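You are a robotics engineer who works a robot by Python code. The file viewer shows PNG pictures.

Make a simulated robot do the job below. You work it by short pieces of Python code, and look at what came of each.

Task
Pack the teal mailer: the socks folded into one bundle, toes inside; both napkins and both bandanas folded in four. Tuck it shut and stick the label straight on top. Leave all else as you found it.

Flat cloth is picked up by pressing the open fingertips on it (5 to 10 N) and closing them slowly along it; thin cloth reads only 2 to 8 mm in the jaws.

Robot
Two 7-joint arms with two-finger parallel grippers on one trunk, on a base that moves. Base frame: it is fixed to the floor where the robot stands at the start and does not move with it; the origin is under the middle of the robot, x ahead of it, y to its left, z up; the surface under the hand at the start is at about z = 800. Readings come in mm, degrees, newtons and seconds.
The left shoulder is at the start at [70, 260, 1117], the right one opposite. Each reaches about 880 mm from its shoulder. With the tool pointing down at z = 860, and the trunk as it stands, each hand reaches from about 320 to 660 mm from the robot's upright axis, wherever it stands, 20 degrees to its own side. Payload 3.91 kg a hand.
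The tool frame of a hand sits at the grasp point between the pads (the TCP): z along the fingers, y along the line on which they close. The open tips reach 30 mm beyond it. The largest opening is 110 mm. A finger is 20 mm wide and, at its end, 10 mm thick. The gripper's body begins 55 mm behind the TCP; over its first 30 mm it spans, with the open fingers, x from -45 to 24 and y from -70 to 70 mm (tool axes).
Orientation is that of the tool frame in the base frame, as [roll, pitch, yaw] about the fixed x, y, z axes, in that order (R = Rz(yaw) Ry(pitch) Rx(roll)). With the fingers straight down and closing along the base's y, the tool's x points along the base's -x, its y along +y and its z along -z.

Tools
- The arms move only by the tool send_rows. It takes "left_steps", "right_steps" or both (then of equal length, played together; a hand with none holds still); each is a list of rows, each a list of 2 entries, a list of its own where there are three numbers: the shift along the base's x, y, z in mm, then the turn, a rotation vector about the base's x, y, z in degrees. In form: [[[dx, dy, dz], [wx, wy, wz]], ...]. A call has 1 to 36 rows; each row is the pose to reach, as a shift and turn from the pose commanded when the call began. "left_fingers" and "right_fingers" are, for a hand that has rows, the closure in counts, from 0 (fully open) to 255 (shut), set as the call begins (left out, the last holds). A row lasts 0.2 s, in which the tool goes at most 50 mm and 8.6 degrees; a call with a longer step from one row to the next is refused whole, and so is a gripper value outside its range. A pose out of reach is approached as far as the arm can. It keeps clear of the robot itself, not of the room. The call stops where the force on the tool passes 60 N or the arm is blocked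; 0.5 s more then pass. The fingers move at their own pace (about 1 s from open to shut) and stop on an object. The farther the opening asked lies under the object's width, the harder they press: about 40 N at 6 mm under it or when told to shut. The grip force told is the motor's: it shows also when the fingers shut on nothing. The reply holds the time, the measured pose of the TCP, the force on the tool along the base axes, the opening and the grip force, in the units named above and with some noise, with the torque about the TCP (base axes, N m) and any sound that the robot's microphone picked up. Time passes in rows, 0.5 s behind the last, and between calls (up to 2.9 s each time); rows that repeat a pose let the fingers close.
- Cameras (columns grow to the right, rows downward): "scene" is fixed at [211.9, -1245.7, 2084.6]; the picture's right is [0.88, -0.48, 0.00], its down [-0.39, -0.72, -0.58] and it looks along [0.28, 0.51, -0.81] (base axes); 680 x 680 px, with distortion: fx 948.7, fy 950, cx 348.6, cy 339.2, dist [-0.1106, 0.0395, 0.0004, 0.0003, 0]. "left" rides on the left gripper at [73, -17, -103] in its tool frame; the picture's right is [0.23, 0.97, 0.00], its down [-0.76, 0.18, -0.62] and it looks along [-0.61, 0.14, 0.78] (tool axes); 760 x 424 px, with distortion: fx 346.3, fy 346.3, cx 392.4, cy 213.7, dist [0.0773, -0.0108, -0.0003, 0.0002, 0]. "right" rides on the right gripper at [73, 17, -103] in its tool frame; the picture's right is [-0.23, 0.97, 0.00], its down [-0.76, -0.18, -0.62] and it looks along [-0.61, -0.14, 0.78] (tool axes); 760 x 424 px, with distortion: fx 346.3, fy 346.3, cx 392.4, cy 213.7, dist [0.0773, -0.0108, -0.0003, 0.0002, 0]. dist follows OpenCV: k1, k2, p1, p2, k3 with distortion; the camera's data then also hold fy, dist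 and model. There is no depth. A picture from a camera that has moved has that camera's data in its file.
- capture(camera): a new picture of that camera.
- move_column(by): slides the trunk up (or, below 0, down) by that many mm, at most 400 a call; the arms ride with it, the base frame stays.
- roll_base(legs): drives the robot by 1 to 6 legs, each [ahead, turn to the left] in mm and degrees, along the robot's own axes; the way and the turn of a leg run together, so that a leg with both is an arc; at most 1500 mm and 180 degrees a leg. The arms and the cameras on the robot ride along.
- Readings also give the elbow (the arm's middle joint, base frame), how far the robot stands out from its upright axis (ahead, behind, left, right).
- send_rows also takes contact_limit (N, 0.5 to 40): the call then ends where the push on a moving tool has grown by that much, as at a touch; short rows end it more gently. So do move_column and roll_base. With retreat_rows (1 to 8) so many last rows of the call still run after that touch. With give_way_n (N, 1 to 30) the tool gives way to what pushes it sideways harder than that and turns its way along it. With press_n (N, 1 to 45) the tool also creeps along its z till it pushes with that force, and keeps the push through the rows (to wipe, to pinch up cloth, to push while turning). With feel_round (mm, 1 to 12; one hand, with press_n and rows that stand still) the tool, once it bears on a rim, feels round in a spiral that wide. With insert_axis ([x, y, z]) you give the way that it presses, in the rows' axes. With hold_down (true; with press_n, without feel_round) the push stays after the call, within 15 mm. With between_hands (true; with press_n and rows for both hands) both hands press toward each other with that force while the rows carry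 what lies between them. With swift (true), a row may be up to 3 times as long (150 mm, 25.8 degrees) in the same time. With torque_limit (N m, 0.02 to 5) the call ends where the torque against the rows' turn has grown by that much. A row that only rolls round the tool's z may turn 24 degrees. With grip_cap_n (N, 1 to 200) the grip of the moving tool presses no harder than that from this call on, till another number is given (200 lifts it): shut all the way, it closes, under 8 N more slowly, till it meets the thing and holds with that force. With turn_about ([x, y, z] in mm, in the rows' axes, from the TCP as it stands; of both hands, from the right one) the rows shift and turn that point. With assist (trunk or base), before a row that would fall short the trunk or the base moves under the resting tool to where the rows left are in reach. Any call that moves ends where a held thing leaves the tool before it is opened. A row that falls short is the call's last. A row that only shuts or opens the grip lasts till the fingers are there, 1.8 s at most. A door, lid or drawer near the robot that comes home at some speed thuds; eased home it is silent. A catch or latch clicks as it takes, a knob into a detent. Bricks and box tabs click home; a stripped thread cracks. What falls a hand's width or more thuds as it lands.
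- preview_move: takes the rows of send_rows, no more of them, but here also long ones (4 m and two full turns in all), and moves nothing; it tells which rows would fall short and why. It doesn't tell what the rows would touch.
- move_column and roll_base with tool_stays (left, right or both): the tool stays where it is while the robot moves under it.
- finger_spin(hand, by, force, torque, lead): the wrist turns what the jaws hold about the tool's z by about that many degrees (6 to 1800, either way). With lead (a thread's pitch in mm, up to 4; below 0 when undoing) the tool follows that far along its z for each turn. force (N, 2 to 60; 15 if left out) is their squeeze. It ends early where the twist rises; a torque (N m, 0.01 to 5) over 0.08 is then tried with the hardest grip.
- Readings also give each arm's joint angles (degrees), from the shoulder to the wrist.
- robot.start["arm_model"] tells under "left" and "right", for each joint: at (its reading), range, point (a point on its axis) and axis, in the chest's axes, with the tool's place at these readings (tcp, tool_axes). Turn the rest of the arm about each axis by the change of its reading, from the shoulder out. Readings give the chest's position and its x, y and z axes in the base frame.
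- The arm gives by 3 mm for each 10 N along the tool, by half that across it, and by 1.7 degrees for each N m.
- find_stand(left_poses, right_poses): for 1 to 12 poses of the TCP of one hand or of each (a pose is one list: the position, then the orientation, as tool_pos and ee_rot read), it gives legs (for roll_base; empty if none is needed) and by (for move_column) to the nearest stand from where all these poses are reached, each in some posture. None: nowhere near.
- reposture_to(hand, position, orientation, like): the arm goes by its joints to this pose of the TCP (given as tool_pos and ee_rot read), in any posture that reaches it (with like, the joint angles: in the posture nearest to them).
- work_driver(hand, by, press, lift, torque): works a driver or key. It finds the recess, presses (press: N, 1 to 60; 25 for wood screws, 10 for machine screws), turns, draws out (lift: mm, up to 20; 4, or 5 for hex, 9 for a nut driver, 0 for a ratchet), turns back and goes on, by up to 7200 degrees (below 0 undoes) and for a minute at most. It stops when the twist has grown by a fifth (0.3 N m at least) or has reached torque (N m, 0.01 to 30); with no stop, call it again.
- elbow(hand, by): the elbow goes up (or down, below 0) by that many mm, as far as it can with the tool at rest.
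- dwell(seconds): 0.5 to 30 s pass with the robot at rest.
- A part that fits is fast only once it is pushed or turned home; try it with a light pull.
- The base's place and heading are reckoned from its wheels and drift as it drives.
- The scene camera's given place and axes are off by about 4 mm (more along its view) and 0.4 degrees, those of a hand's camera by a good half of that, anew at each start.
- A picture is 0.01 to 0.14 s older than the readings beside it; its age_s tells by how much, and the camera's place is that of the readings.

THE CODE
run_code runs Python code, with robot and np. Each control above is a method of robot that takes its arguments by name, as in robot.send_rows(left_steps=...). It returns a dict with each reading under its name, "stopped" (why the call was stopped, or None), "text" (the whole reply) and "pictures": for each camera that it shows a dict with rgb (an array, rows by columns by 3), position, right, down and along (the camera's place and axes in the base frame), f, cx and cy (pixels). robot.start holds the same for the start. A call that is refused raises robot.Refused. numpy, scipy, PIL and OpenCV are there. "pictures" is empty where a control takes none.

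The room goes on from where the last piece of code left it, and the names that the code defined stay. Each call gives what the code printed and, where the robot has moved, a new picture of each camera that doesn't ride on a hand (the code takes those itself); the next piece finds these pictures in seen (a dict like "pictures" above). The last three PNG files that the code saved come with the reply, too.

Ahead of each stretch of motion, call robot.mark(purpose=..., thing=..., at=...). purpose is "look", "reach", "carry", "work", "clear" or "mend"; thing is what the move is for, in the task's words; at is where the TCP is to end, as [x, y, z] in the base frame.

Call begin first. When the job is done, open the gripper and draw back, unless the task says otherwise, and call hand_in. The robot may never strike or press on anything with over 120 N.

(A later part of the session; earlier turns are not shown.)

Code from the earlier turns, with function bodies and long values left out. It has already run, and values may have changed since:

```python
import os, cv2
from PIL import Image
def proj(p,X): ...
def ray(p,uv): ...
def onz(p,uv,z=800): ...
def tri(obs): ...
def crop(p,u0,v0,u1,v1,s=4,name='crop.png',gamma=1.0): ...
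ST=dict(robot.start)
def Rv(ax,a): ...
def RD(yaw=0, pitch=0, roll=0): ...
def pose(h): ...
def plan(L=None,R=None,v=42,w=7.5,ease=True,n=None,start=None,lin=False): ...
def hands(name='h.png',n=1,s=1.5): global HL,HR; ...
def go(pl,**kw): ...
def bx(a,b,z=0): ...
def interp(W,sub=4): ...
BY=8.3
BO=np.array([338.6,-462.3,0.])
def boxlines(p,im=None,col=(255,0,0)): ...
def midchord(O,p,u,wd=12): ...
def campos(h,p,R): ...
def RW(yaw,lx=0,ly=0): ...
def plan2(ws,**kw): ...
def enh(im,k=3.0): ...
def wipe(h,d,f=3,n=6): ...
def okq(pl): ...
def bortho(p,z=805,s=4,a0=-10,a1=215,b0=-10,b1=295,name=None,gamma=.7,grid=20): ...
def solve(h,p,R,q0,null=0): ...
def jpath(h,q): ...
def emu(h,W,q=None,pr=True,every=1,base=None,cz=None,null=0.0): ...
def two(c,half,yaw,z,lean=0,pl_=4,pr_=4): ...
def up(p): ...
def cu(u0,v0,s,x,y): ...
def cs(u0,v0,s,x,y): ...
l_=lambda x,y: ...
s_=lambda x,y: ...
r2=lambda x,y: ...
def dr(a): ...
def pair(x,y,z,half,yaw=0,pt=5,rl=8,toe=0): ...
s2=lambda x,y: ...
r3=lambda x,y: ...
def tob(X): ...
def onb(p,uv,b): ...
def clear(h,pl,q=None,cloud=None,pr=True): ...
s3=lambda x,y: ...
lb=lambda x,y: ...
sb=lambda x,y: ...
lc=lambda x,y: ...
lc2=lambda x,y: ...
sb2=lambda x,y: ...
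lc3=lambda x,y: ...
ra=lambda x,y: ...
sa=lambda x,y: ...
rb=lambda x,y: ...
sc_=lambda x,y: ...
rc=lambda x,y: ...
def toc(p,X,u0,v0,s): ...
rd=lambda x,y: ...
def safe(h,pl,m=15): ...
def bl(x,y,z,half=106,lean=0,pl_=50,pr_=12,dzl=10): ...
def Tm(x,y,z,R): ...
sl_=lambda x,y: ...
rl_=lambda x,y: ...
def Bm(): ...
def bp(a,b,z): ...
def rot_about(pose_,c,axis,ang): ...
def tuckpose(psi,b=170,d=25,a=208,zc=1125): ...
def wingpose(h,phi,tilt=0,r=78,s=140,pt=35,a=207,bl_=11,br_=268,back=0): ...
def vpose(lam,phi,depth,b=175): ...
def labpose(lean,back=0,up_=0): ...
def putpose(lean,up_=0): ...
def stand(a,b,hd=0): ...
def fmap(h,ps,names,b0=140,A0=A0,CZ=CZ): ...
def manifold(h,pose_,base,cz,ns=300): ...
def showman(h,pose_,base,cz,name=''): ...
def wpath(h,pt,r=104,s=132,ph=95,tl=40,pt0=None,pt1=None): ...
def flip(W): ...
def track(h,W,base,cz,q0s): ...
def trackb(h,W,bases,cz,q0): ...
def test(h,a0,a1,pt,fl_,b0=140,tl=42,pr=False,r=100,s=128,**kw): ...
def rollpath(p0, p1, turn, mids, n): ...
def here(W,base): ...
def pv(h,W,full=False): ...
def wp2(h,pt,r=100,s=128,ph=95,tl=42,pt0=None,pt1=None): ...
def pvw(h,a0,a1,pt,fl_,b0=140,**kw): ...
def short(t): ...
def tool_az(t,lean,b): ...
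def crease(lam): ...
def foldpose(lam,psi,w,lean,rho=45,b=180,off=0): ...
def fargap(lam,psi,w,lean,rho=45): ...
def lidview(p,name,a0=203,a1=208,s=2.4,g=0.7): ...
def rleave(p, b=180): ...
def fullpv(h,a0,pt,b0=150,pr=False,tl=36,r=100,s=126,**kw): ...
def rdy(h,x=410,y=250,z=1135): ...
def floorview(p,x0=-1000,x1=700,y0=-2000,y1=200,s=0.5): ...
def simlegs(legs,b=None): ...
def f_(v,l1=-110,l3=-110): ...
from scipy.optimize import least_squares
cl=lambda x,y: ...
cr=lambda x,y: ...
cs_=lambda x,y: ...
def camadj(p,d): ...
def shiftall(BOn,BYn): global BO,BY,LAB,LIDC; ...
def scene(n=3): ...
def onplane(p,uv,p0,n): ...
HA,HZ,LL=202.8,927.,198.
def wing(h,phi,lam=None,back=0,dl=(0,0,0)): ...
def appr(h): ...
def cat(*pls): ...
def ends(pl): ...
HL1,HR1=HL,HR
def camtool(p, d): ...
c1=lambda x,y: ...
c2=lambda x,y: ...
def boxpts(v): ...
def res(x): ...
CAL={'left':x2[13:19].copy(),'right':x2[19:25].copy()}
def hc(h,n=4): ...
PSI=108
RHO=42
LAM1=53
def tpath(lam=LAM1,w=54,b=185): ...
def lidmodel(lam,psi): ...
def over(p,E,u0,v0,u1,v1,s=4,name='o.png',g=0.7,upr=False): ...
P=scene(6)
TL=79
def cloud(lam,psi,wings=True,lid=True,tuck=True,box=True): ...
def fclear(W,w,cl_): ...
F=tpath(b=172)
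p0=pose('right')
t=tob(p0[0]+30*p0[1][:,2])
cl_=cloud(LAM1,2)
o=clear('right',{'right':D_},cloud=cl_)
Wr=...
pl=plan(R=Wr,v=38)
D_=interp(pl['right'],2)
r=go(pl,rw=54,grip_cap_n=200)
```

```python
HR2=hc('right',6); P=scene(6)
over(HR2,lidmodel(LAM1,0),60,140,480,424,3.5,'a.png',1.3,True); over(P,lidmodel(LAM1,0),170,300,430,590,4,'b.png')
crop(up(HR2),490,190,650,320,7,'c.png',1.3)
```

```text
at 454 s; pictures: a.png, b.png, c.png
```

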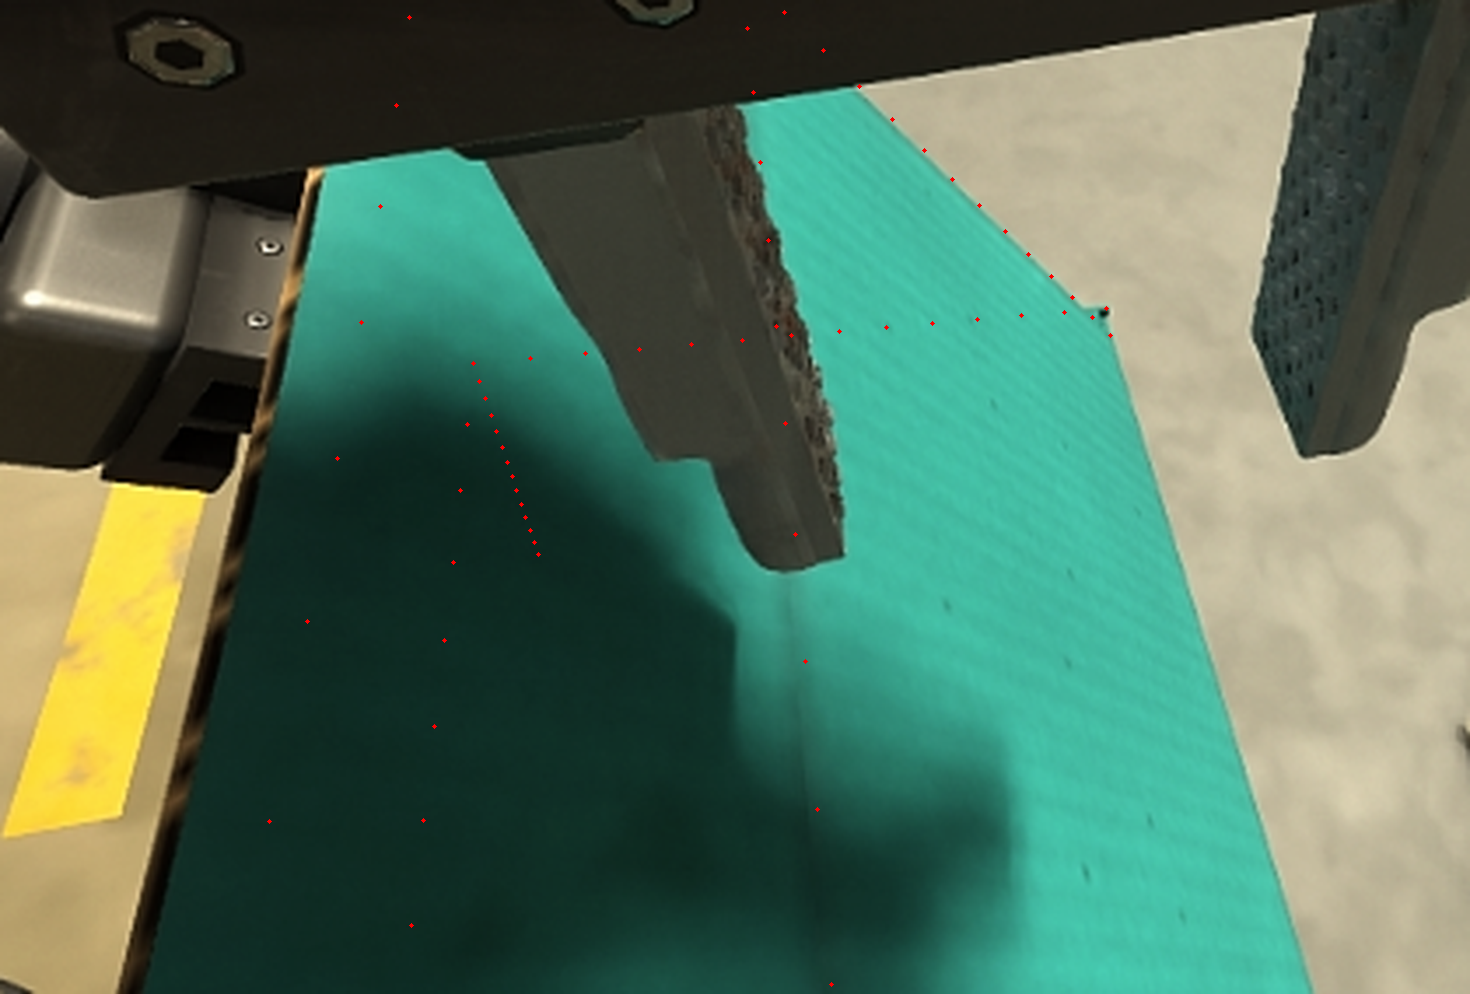

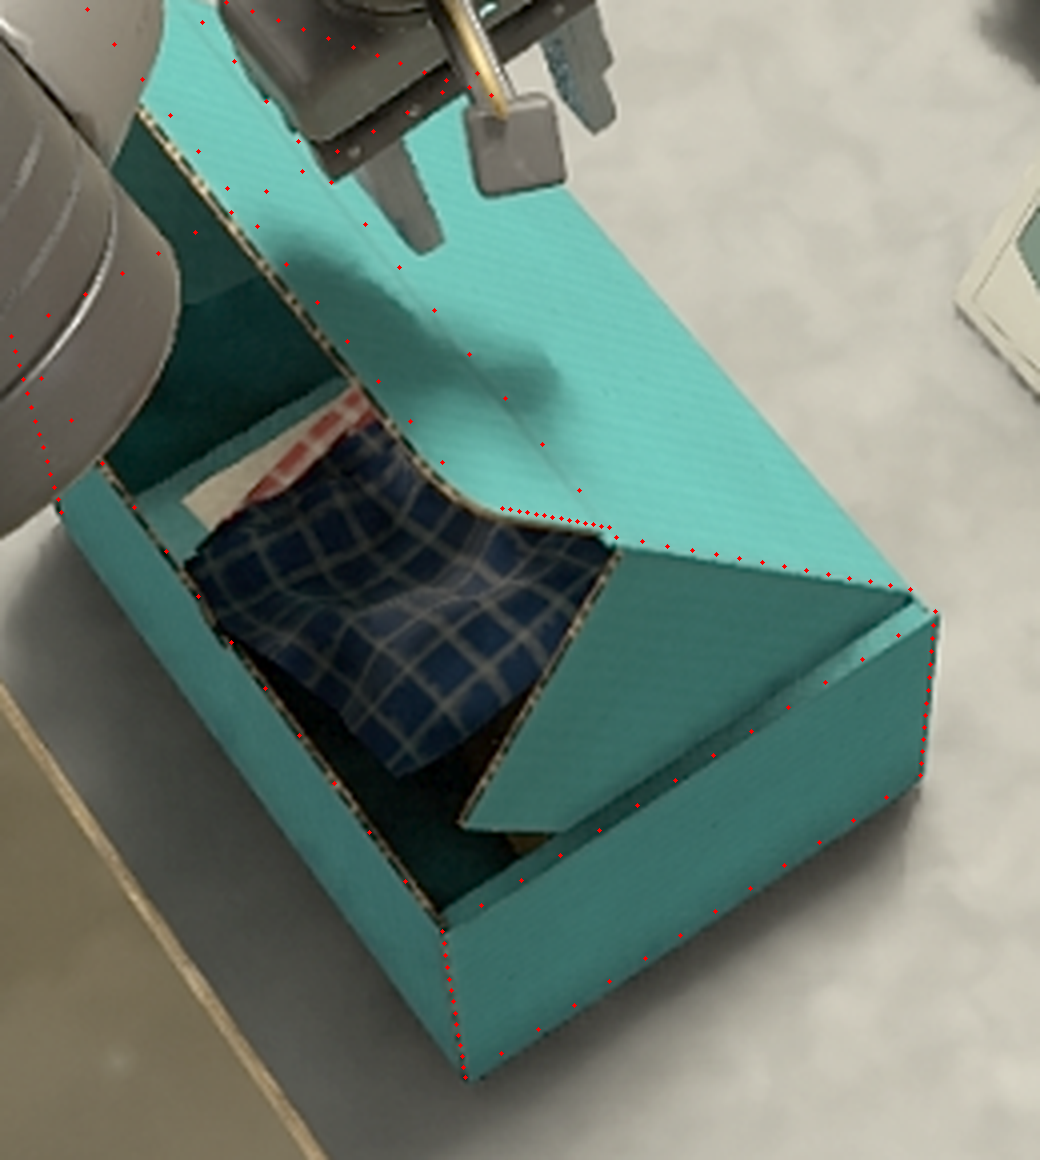

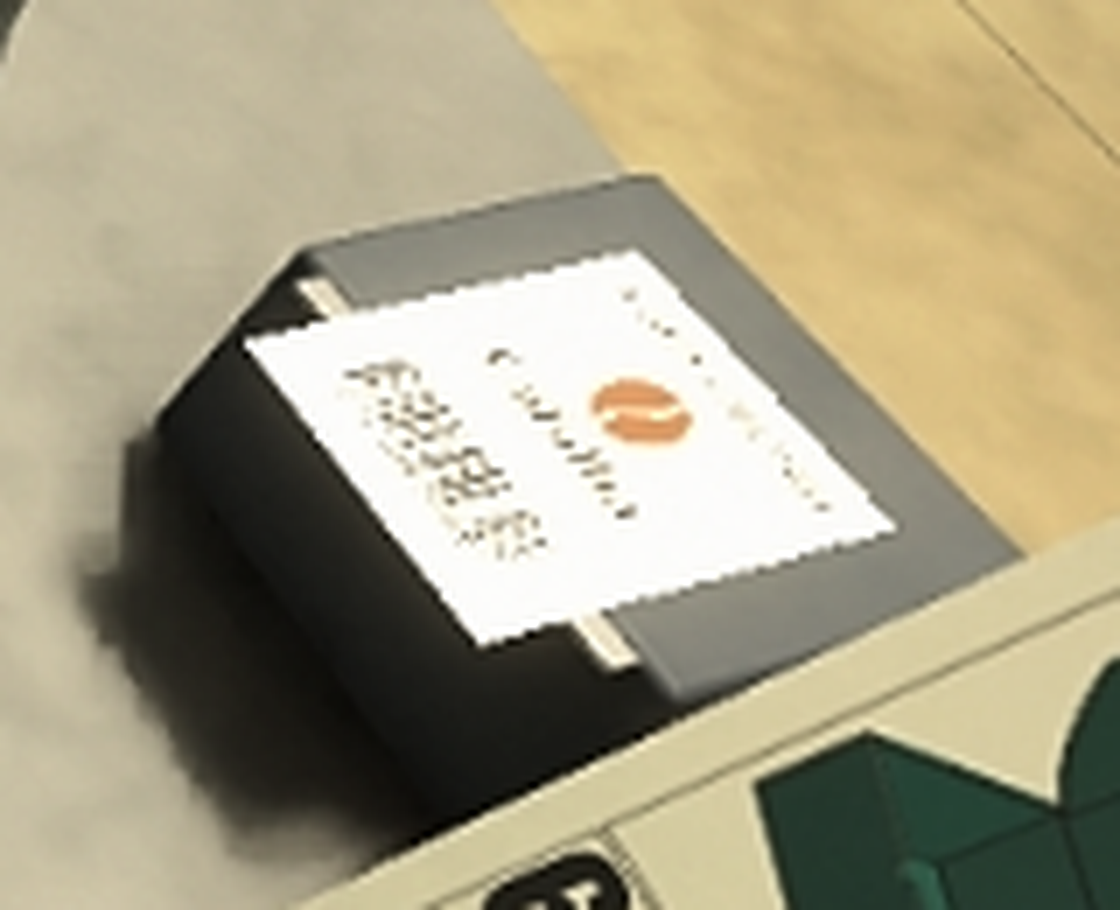

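```python
def line_az(obs,b=180):
    A=[];B=[]
    for p,u0,u1 in obs:
        d=ray(p,[u0,u1]); n=np.cross(d[0],d[1]); n/=np.linalg.norm(n)
        A.append([n@np.r_[dr(BY),0],n[2]]); B.append(n@(p['position']-bx(0,b,0)))
    return np.linalg.lstsq(np.array(A),np.array(B),rcond=None)[0]
c3=lambda x,y:cu(60,140,3.5,x,y); c4=lambda x,y:cs(170,300,4,x,y)
e_=line_az([(HR2,c3(315,175),c3(128,985)),(P,c4(150,122),c4(400,432))]); k_=line_az([(HR2,c3(789,590),c3(816,980)),(P,c4(380,245),c4(560,470))])
print(e_,k_,crease(LAM1),np.linalg.norm(e_-k_),np.degrees(np.arctan2(*(e_-k_)[::-1])),180-LAM1)
c5=lambda x,y:cu(490,190,7,x,y); c6=lambda x,y:cu(0,190,6,x,y); HL1c=camtool(HL1,CAL['left'])
LB={}
for k,a_,b_ in (('NL',(243,342),(778,596)),('FL',(636,249),(60,504)),('FR',(897,529),(447,234)),('bar',(299,286),(575,633))):
    X,e=tri([(HR2,c5(*a_)),(HL1c,c6(*b_))]); LB[k]=X; print(k,tob(X).round(1),e)
LB['NR']=onz(HR2,c5(480,646),LB['NL'][2])[0]; print(tob(LB['NR']).round(1))
```

```text
[  32.5 1147.8] [  81.9 1089. ] [  83.6 1085.1] 76.81750233166099 130.02924014081287 127
NL [452.5   3.9 872. ] [array([ 0.5, -0.3]), array([0.7, 0.4])]
FL [565.2  -9.6 874. ] [array([ 0.4, -0.3]), array([0.6, 0.3])]
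FR [575.7  66.1 872.9] [array([ 0.4, -0.2]), array([0.4, 0.2])]
bar [476.   -9.9 870.9] [array([ 0.6, -0.3]), array([0.9, 0.5])]
[462.8  79.3 872. ]
at 454 s; pictures: none, as the robot has not moved
```

```python
LL=199.; TL=77; BF=172; L0=90-LAM1-(180-PSI)/2
fp=lambda psi:foldpose(LAM1,psi,54.5,10+(L0-10)*psi/PSI,RHO,BF)
pl=plan(R=[fp(3)]+[fp(p) for p in (15,30,45,60)],v=11); pl['left']=[pose('left')]*len(pl['right']); print(len(pl['right']))
robot.mark(purpose='work',thing="the mailer's tuck flap",at=np.round(fp(PSI)[0]).tolist())
r=go(pl,lw=0,grip_cap_n=30); print(r['left_ft_torque'],r['right_ft_torque'])
hands(n=3)
```

```text
8
  right [ 428.2 -613.2 1118.8] [-174.9   -0.1  -82.6] F [4.  0.3 9.4] w 53.8 g 0.2 q [  96   -7 -121   55  -65   18   68]
  left [ 358.9 -470.8  984.4] [-174.8   56.8 -164.2] F [-2.5 -0.7 -6.5] w 2.0 g 40.1 q [  75   16 -130   94  -11  -70  141]
  t 456.3 stopped None | 
[0.09, -0.62, -0.33] [0.13, 0.16, -0.05]
at 456 s; pictures: scene, h.png
```

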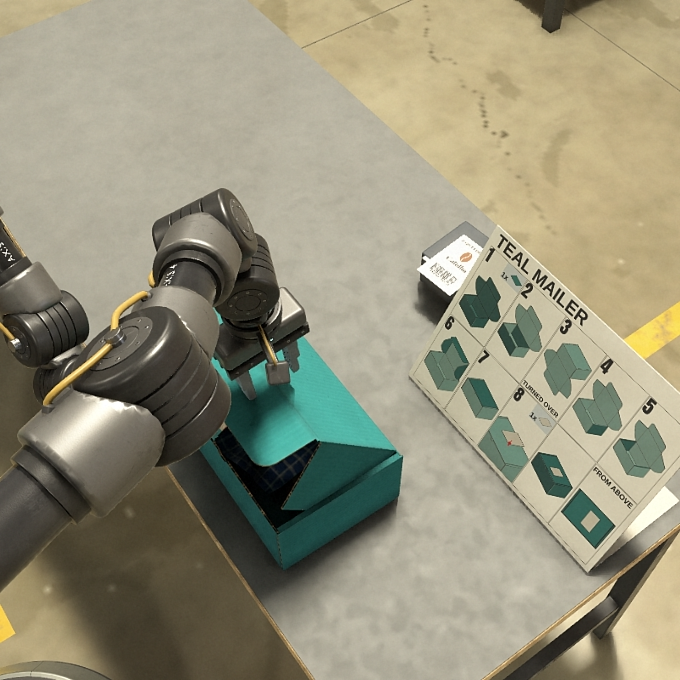

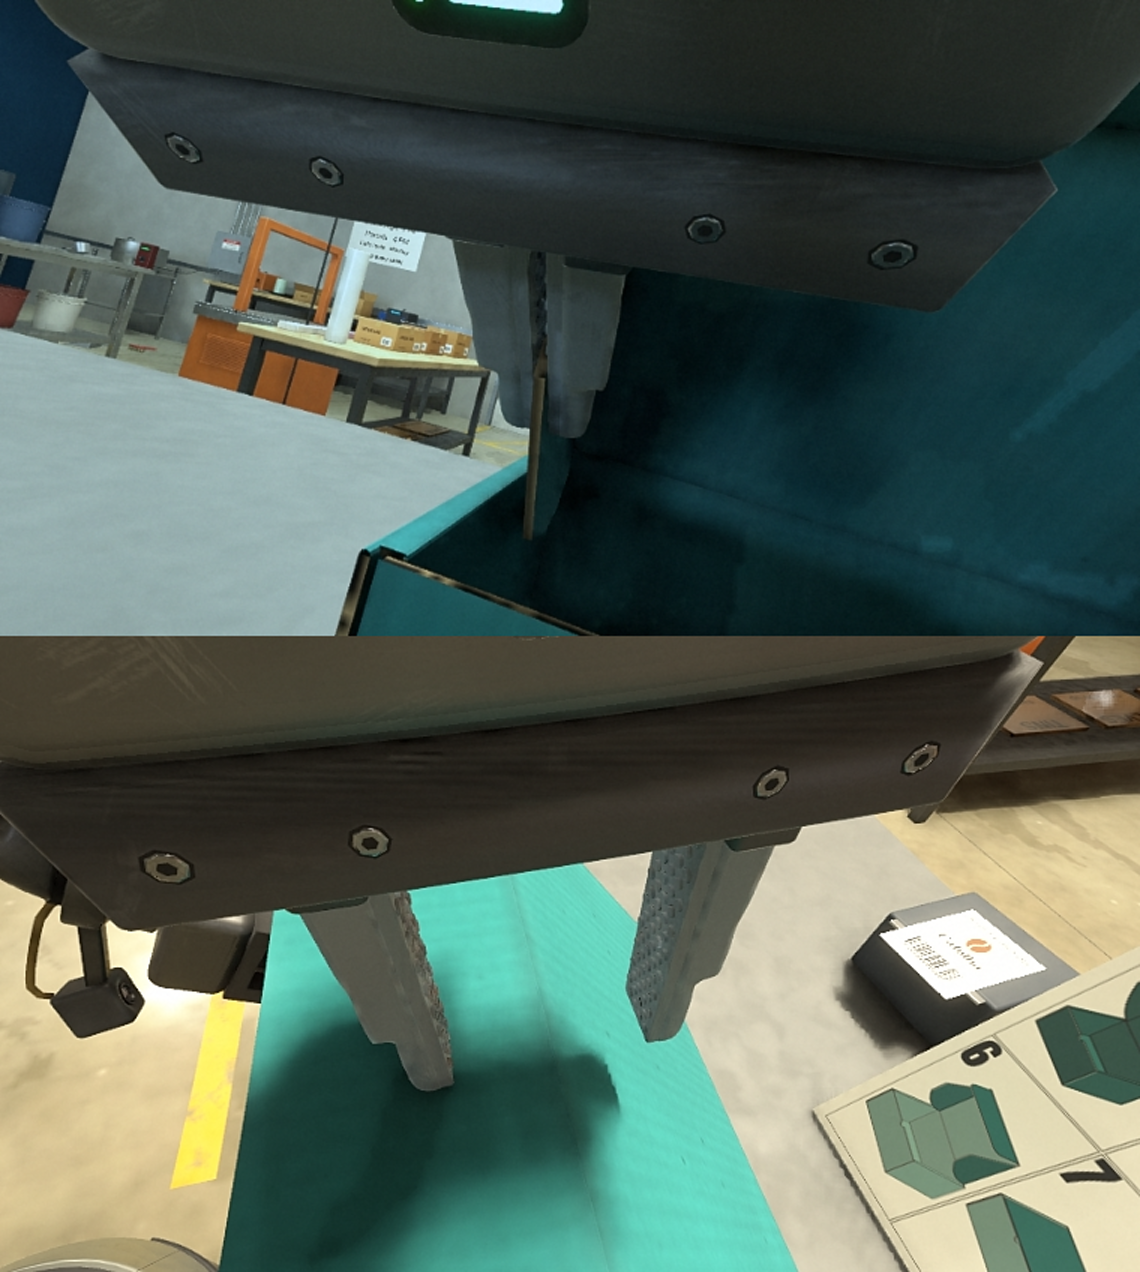

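```python
HR3=hc('right',6); P=scene(6); HL3=hc('left',4)
over(HR3,lidmodel(LAM1,60),90,140,560,424,3.2,'a.png',1.0,True); over(P,lidmodel(LAM1,60),170,300,430,590,4,'b.png')
over(HL3,lidmodel(LAM1,60),200,250,460,424,4,'c.png',0.6,True)
```

```text
at 456 s; pictures: a.png, b.png, c.png
```

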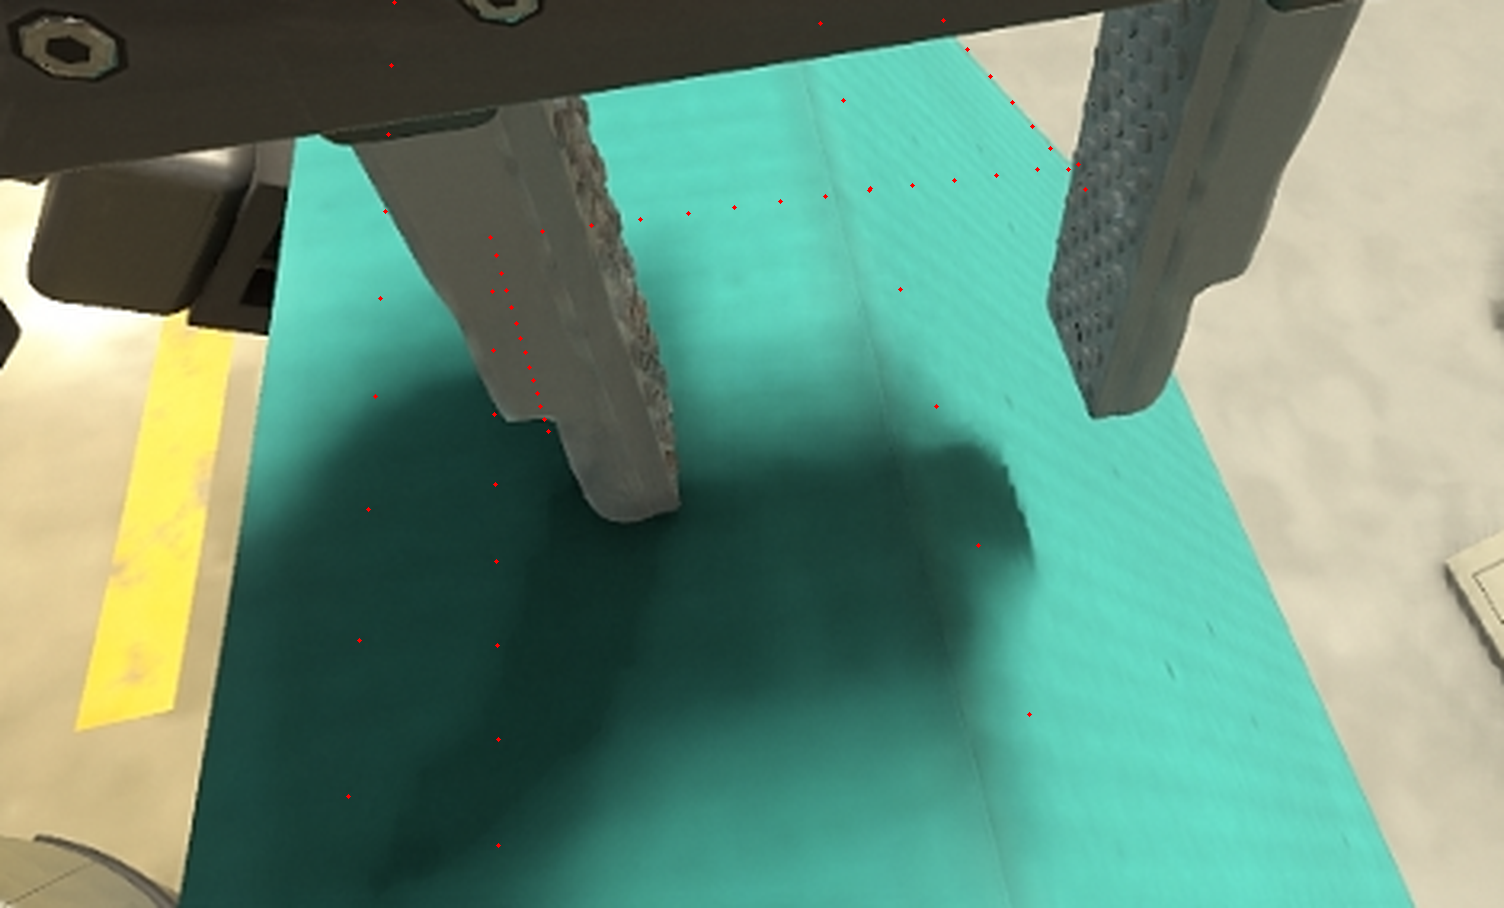

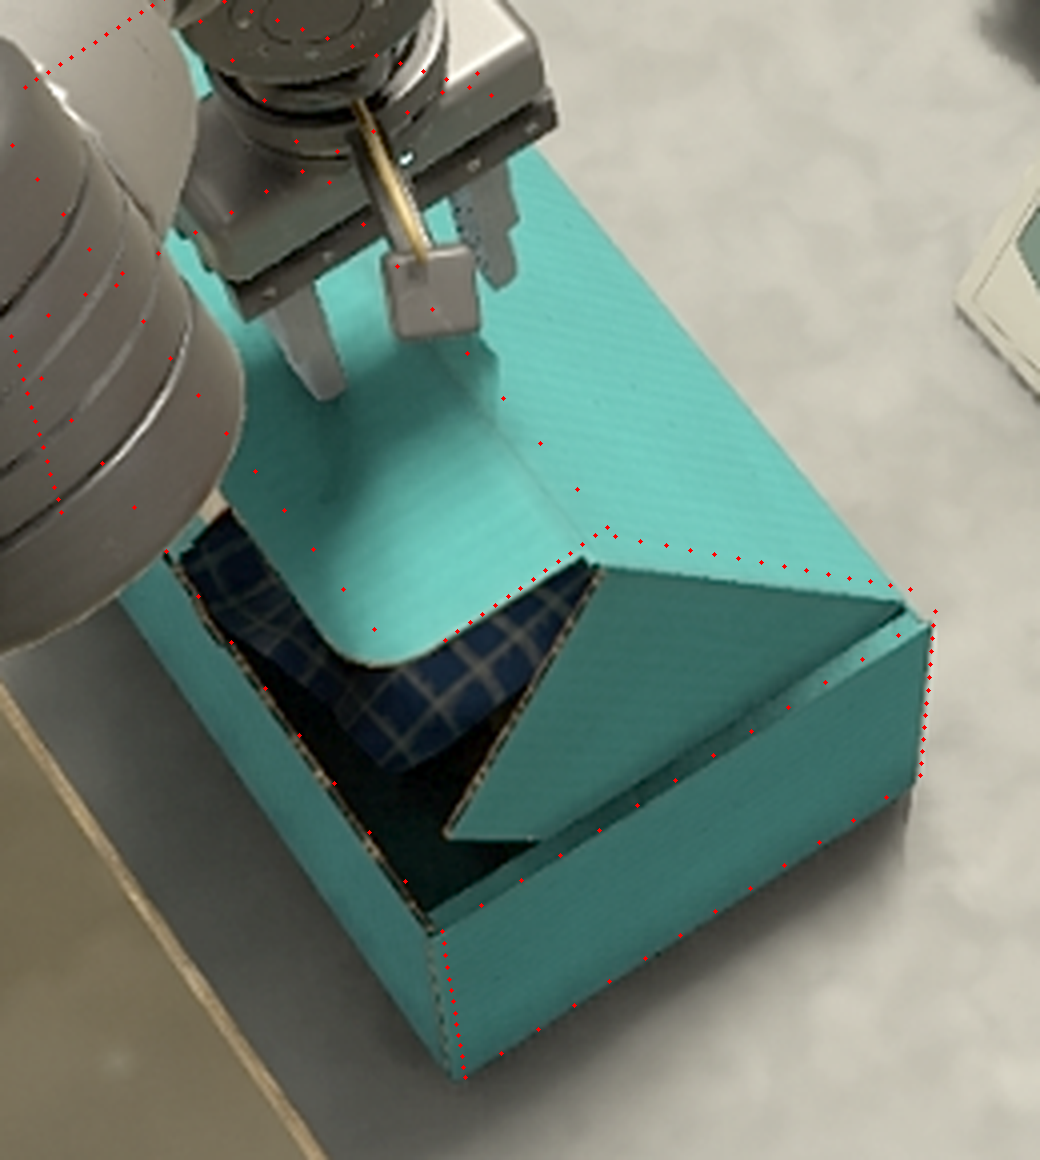

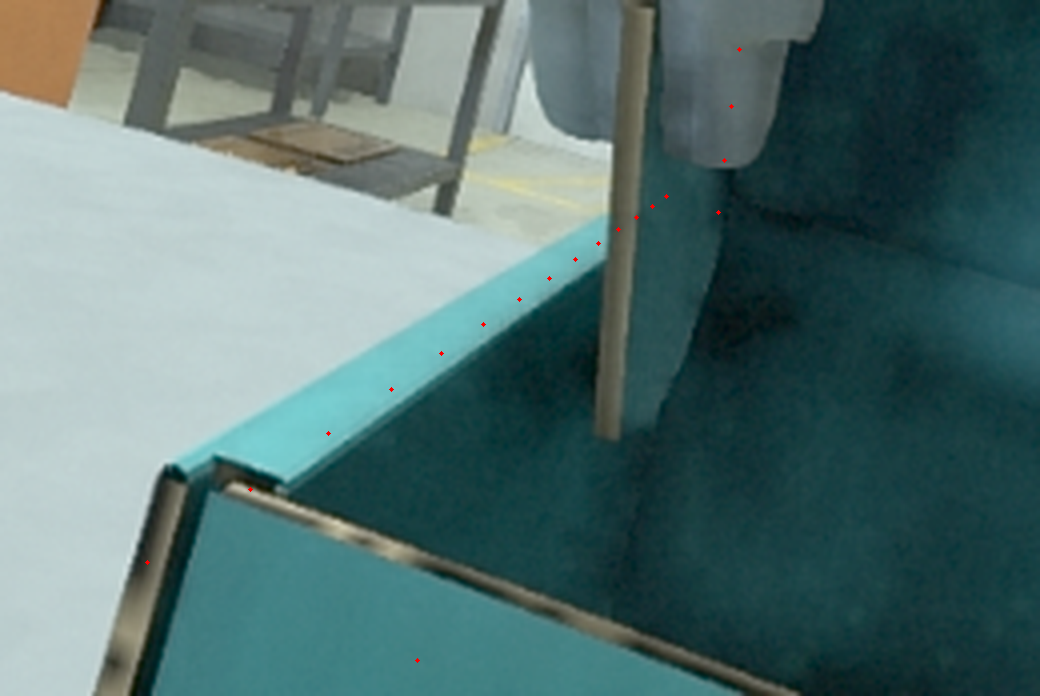

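```python
c3=lambda x,y:cu(90,140,3.2,x,y)
e_=line_az([(HR3,c3(296,140),c3(183,895)),(P,c4(232,508),c4(322,630))],BF); k_=line_az([(HR3,c3(805,70),c3(1008,890)),(P,c4(450,375),c4(578,530))],BF)
def tips_az(h='right',w=None):
    p,R=pose(h); w=ST[h+'_gripper_width'] if w is None else w
    return [tob(p+R@[0,sg*w/2,30])[[0,2]] for sg in (1,-1)]
tn,tf=tips_az(); print('edge',e_,'crease',k_,crease(LAM1),'len',np.linalg.norm(e_-k_),'theta',np.degrees(np.arctan2(*(e_-k_)[::-1]))%360,'tips',tn,tf)
print('crease on z',[tob(onz(HR3,[c3(805,70),c3(890,420),c3(1008,890)],z_)).round(1).tolist() for z_ in (1082,1087)])
print('box corners',tob(onz(P,[c4(431,934),c4(932,622)],927)).round(1),tob(onz(P,[c4(457,1081),c4(917,785)],800)).round(1))
print('lid corner',tob(onz(P,[c4(603,565)],1082)).round(1))
```

```text
edge [  -4.8 1079.6] crease [  83.3 1054.6] [  83.  1085.9] len 91.59600797467857 theta 164.1423586363768 tips [  47.7 1086.5] [ 101.3 1091.3]
crease on z [[[78.9, 100.4, 1082.0], [77.2, 172.3, 1082.0], [76.3, 229.0, 1082.0]], [[77.8, 105.7, 1087.0], [76.1, 174.9, 1087.0], [75.2, 229.6, 1087.0]]]
box corners [[ -3.5 285.2 927. ]
 [200.9 289.2 927. ]] [[ -3.2 286.  800. ]
 [200.8 289.  800. ]]
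lid corner [[  75.6  278.5 1082. ]]
at 456 s; pictures: none, as the robot has not moved
```

```python
p0=pose('right'); A_=Bm()[:,0]
pl=plan(R=[(p0[0]+[0,0,12]-A_*2,p0[1]),(p0[0]+[0,0,23]-A_*7,p0[1])],v=9)
robot.mark(purpose='work',thing="the mailer's tuck flap",at=np.round(fp(PSI)[0]).tolist())
r=go(pl); print(r['left_contact_force'],r['left_ft_torque'],r['right_ft_torque'],tips_az())
HR3=hc('right',6); P=scene(6)
over(HR3,lidmodel(LAM1,30),90,140,560,424,3.2,'a.png',1.0,True); over(P,lidmodel(LAM1,30),170,300,430,590,4,'b.png')
```

```text
right [ 419.8 -614.2 1137.3] [-174.8   -0.2  -82.4] F [2.  0.3 1.4] w 54.1 g 0.1 q [  99   -6 -119   60  -67   17   70]
  t 457.4 stopped None | 
[-1.8, 1.2, -0.6] [-0.22, -0.18, -0.36] [0.1, 0.02, -0.04] [array([  39.2, 1105. ]), array([  93. , 1109.9])]
at 458 s; pictures: scene, a.png, b.png
```

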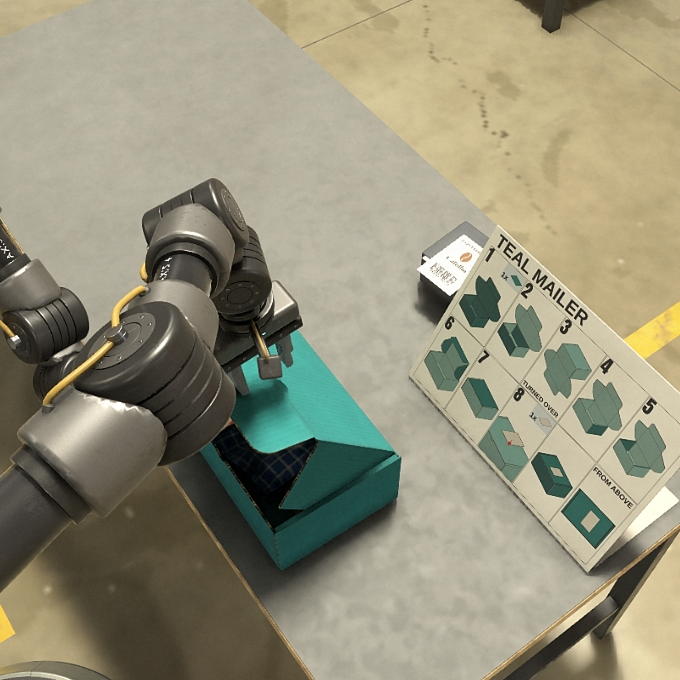

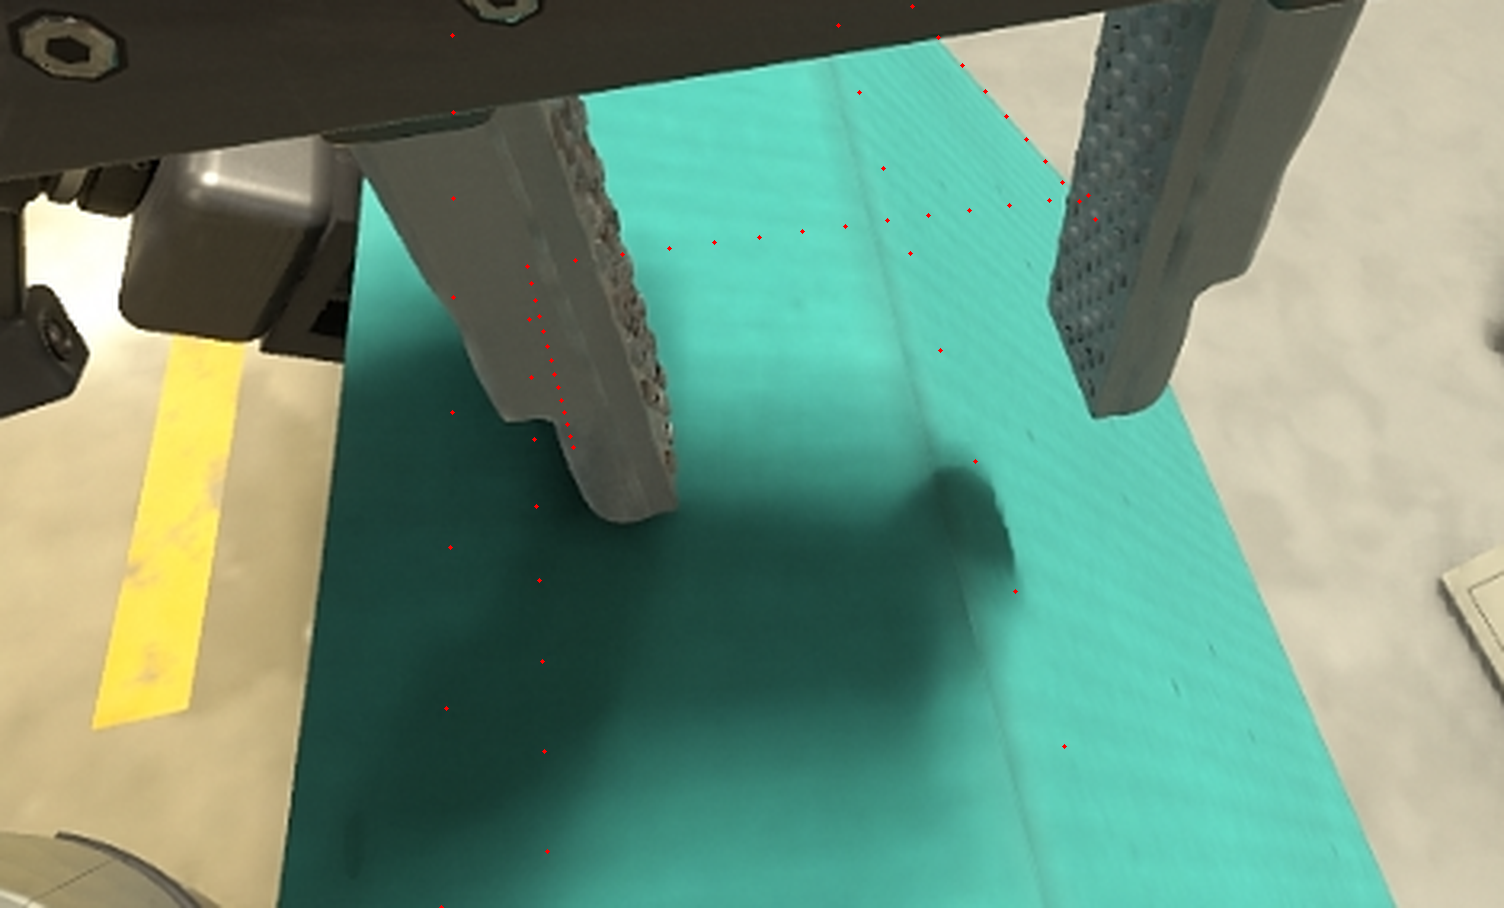

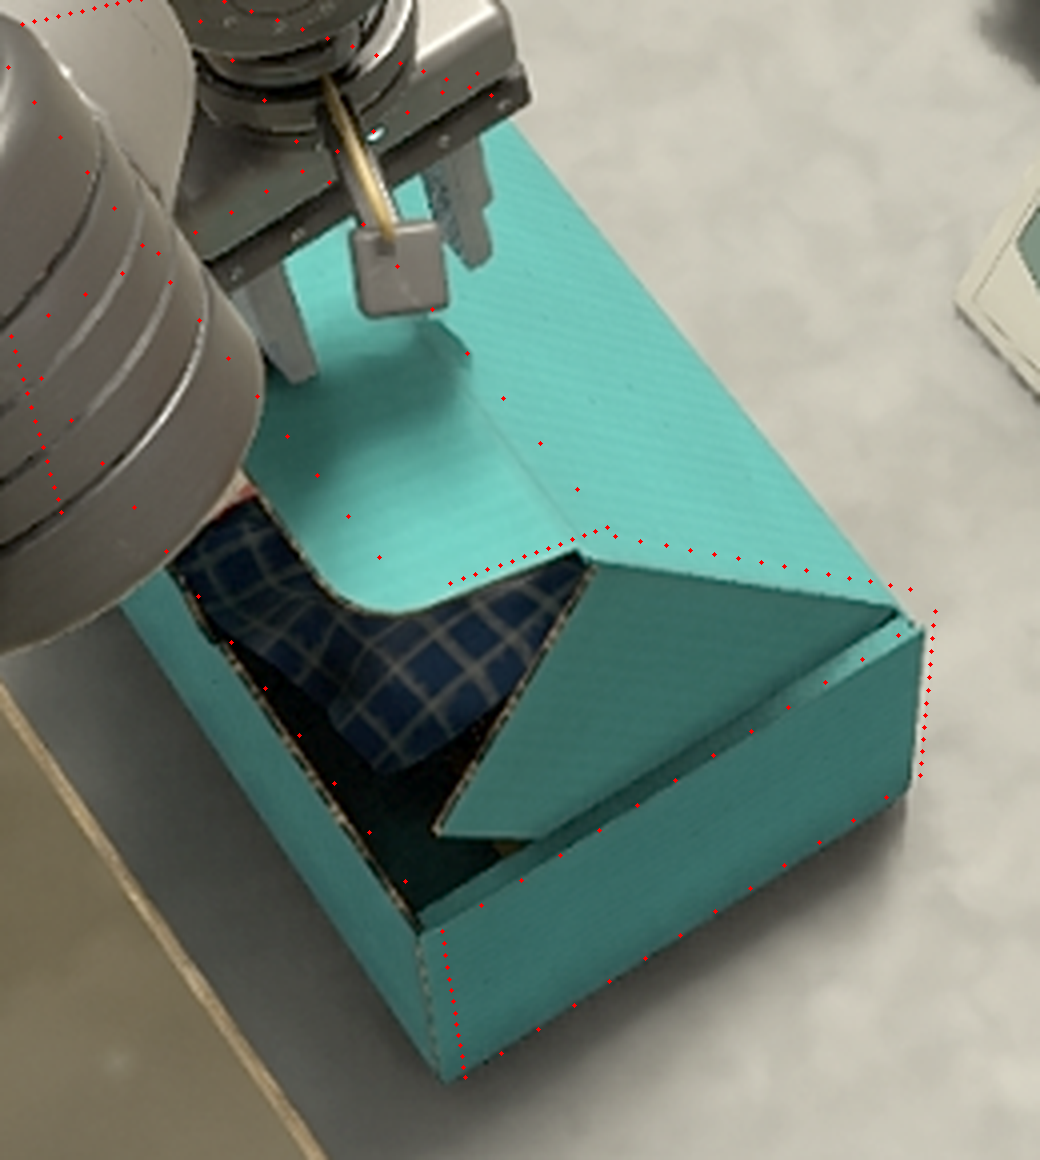

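```python
def fitbox(obs,pr=True):
    # obs: (picture, pixel, (a,b,z)); returns origin and heading
    def rs(v):
        return np.concatenate([proj(p,np.r_[v[:2]+X[0]*dr(v[2])+X[1]*dr(v[2]-90),X[2]])[0]-uv for p,uv,X in obs])
    s_=least_squares(rs,[BO[0],BO[1],BY]); 
    if pr: print('box',s_.x.round(1),'rel',tob(np.r_[s_.x[:2],0]).round(1),'res',rs(s_.x).round(1))
    return s_.x
D_B,W_B=204.3,286.6
HL3=hc('left',4); crop(up(HL3),200,250,460,424,4,'c.png',0.6)
v=fitbox([(P,c4(419,936),(0,W_B,927)),(P,c4(446,1084),(0,W_B,800)),(P,c4(923,628),(D_B,W_B,927)),(P,c4(909,790),(D_B,W_B,800))])
X=onz(HR3,[c3(828,70),c3(925,440),c3(1047,890)],1086); print(tob(X).round(1))
print(tob(onz(HR3,[c3(1175,395),c3(1395,900)],928)).round(1))
print(tob(onz(P,[c4(595,561)],1085)).round(1))
```

```text
box [ 333.6 -449.6    6.3] rel [-0.  -2.5  0. ] res [ 0.2  0.3 -0.3 -0.3 -0.  -0.1  0.1  0.1]
[[  78.1   85.6 1086. ]
 [  76.4  168.7 1086. ]
 [  75.6  228.1 1086. ]]
[[202.1  88.4 928. ]
 [198.4 230.1 928. ]]
[[  73.5  277.4 1085. ]]
at 458 s; pictures: c.png
```

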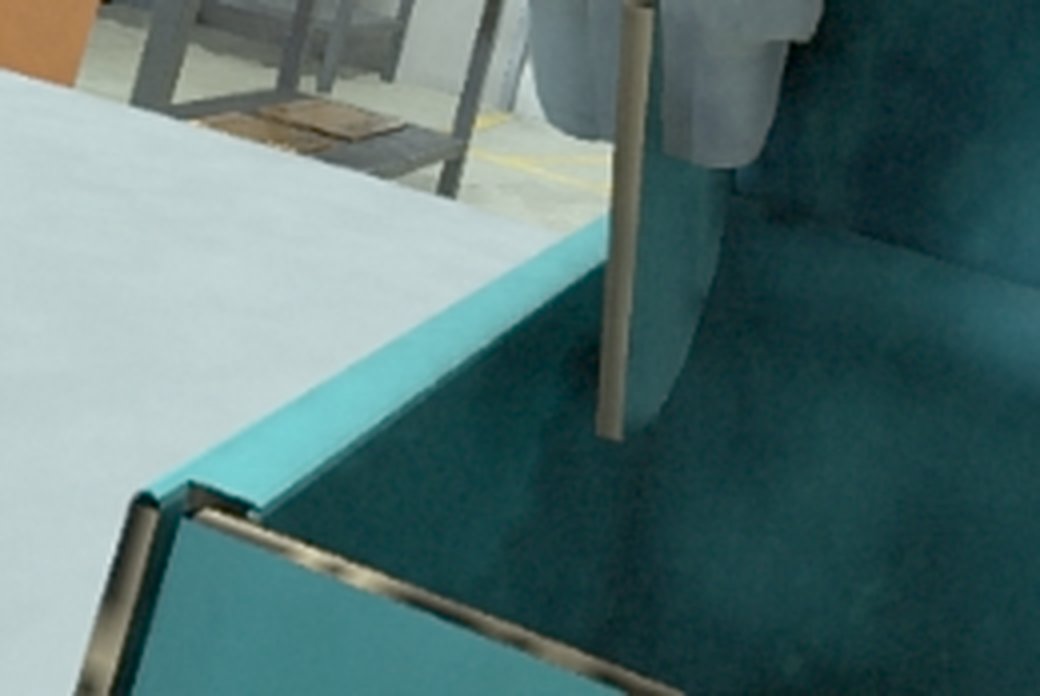

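```python
BO=np.array([v[0],v[1],0.]); BY=float(v[2]); LL=199.3; LAMc=52.1; RHO=41.; print(tips_az(),crease(LAMc),tob(pose('right')[0]).round(1))
from scipy.optimize import brentq
def corner(lam,psi,rho=None): th=180-lam+psi; return crease(lam)+(rho or RHO)*dr(th)+1.5*dr(th-90)
def cpose(c,lean,w,b): return tool_az(c+w/2*dr(lean),lean,b)
def vlean(lam,psi,w,gap=0,rho=None): return brentq(lambda l:(corner(lam,psi,rho)+w*dr(l)-[HA,HZ])@dr(90-lam)-1.5-gap,-lam,80-lam)
BF=float(tob(pose('right')[0])[1]); PSI=107; Lv=vlean(LAMc,PSI,54.,0.5); print('lean',Lv)
W=[cpose(corner(LAMc,p),5+(Lv-5)*(p-25)/(PSI-25),54.,BF) for p in np.linspace(38,PSI,8)]
pl=plan(R=W,v=8); print(len(pl['right']),okq(pl))
r=go(pl); print(r['left_contact_force'],r['left_ft_torque'],r['right_ft_torque'],tips_az())
HR3=hc('right',6); P=scene(6); HL3=hc('left',4)
over(HR3,lidmodel(LAMc,PSI),90,140,560,424,3.2,'a.png',1.0,True); over(P,lidmodel(LAMc,PSI),170,300,430,590,4,'b.png')
over(HL3,lidmodel(LAMc,PSI),0,0,760,424,2,'c.png',0.5,True)
```

```text
[array([  43.5, 1105. ]), array([  97.3, 1109.9])] [  80.4 1084.3] [  67.7  173.  1137.3]
lean -1.6344750097926783
9 OK
  right [ 434.7 -611.5 1085.2] [178.4  -0.2 -83.8] F [-2.8 -1.4  9.2] w 51.8 g 4.4 q [  90  -16 -133   32  -65   36   60]
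  t 460.4 stopped None | 
[-0.7, 3.1, -2.5] [-0.33, 0.02, -0.19] [-0.02, -0.09, 0.16] [array([  56.1, 1055.9]), array([ 107.9, 1054.5])]
at 460 s; pictures: scene, a.png, b.png, c.png
```

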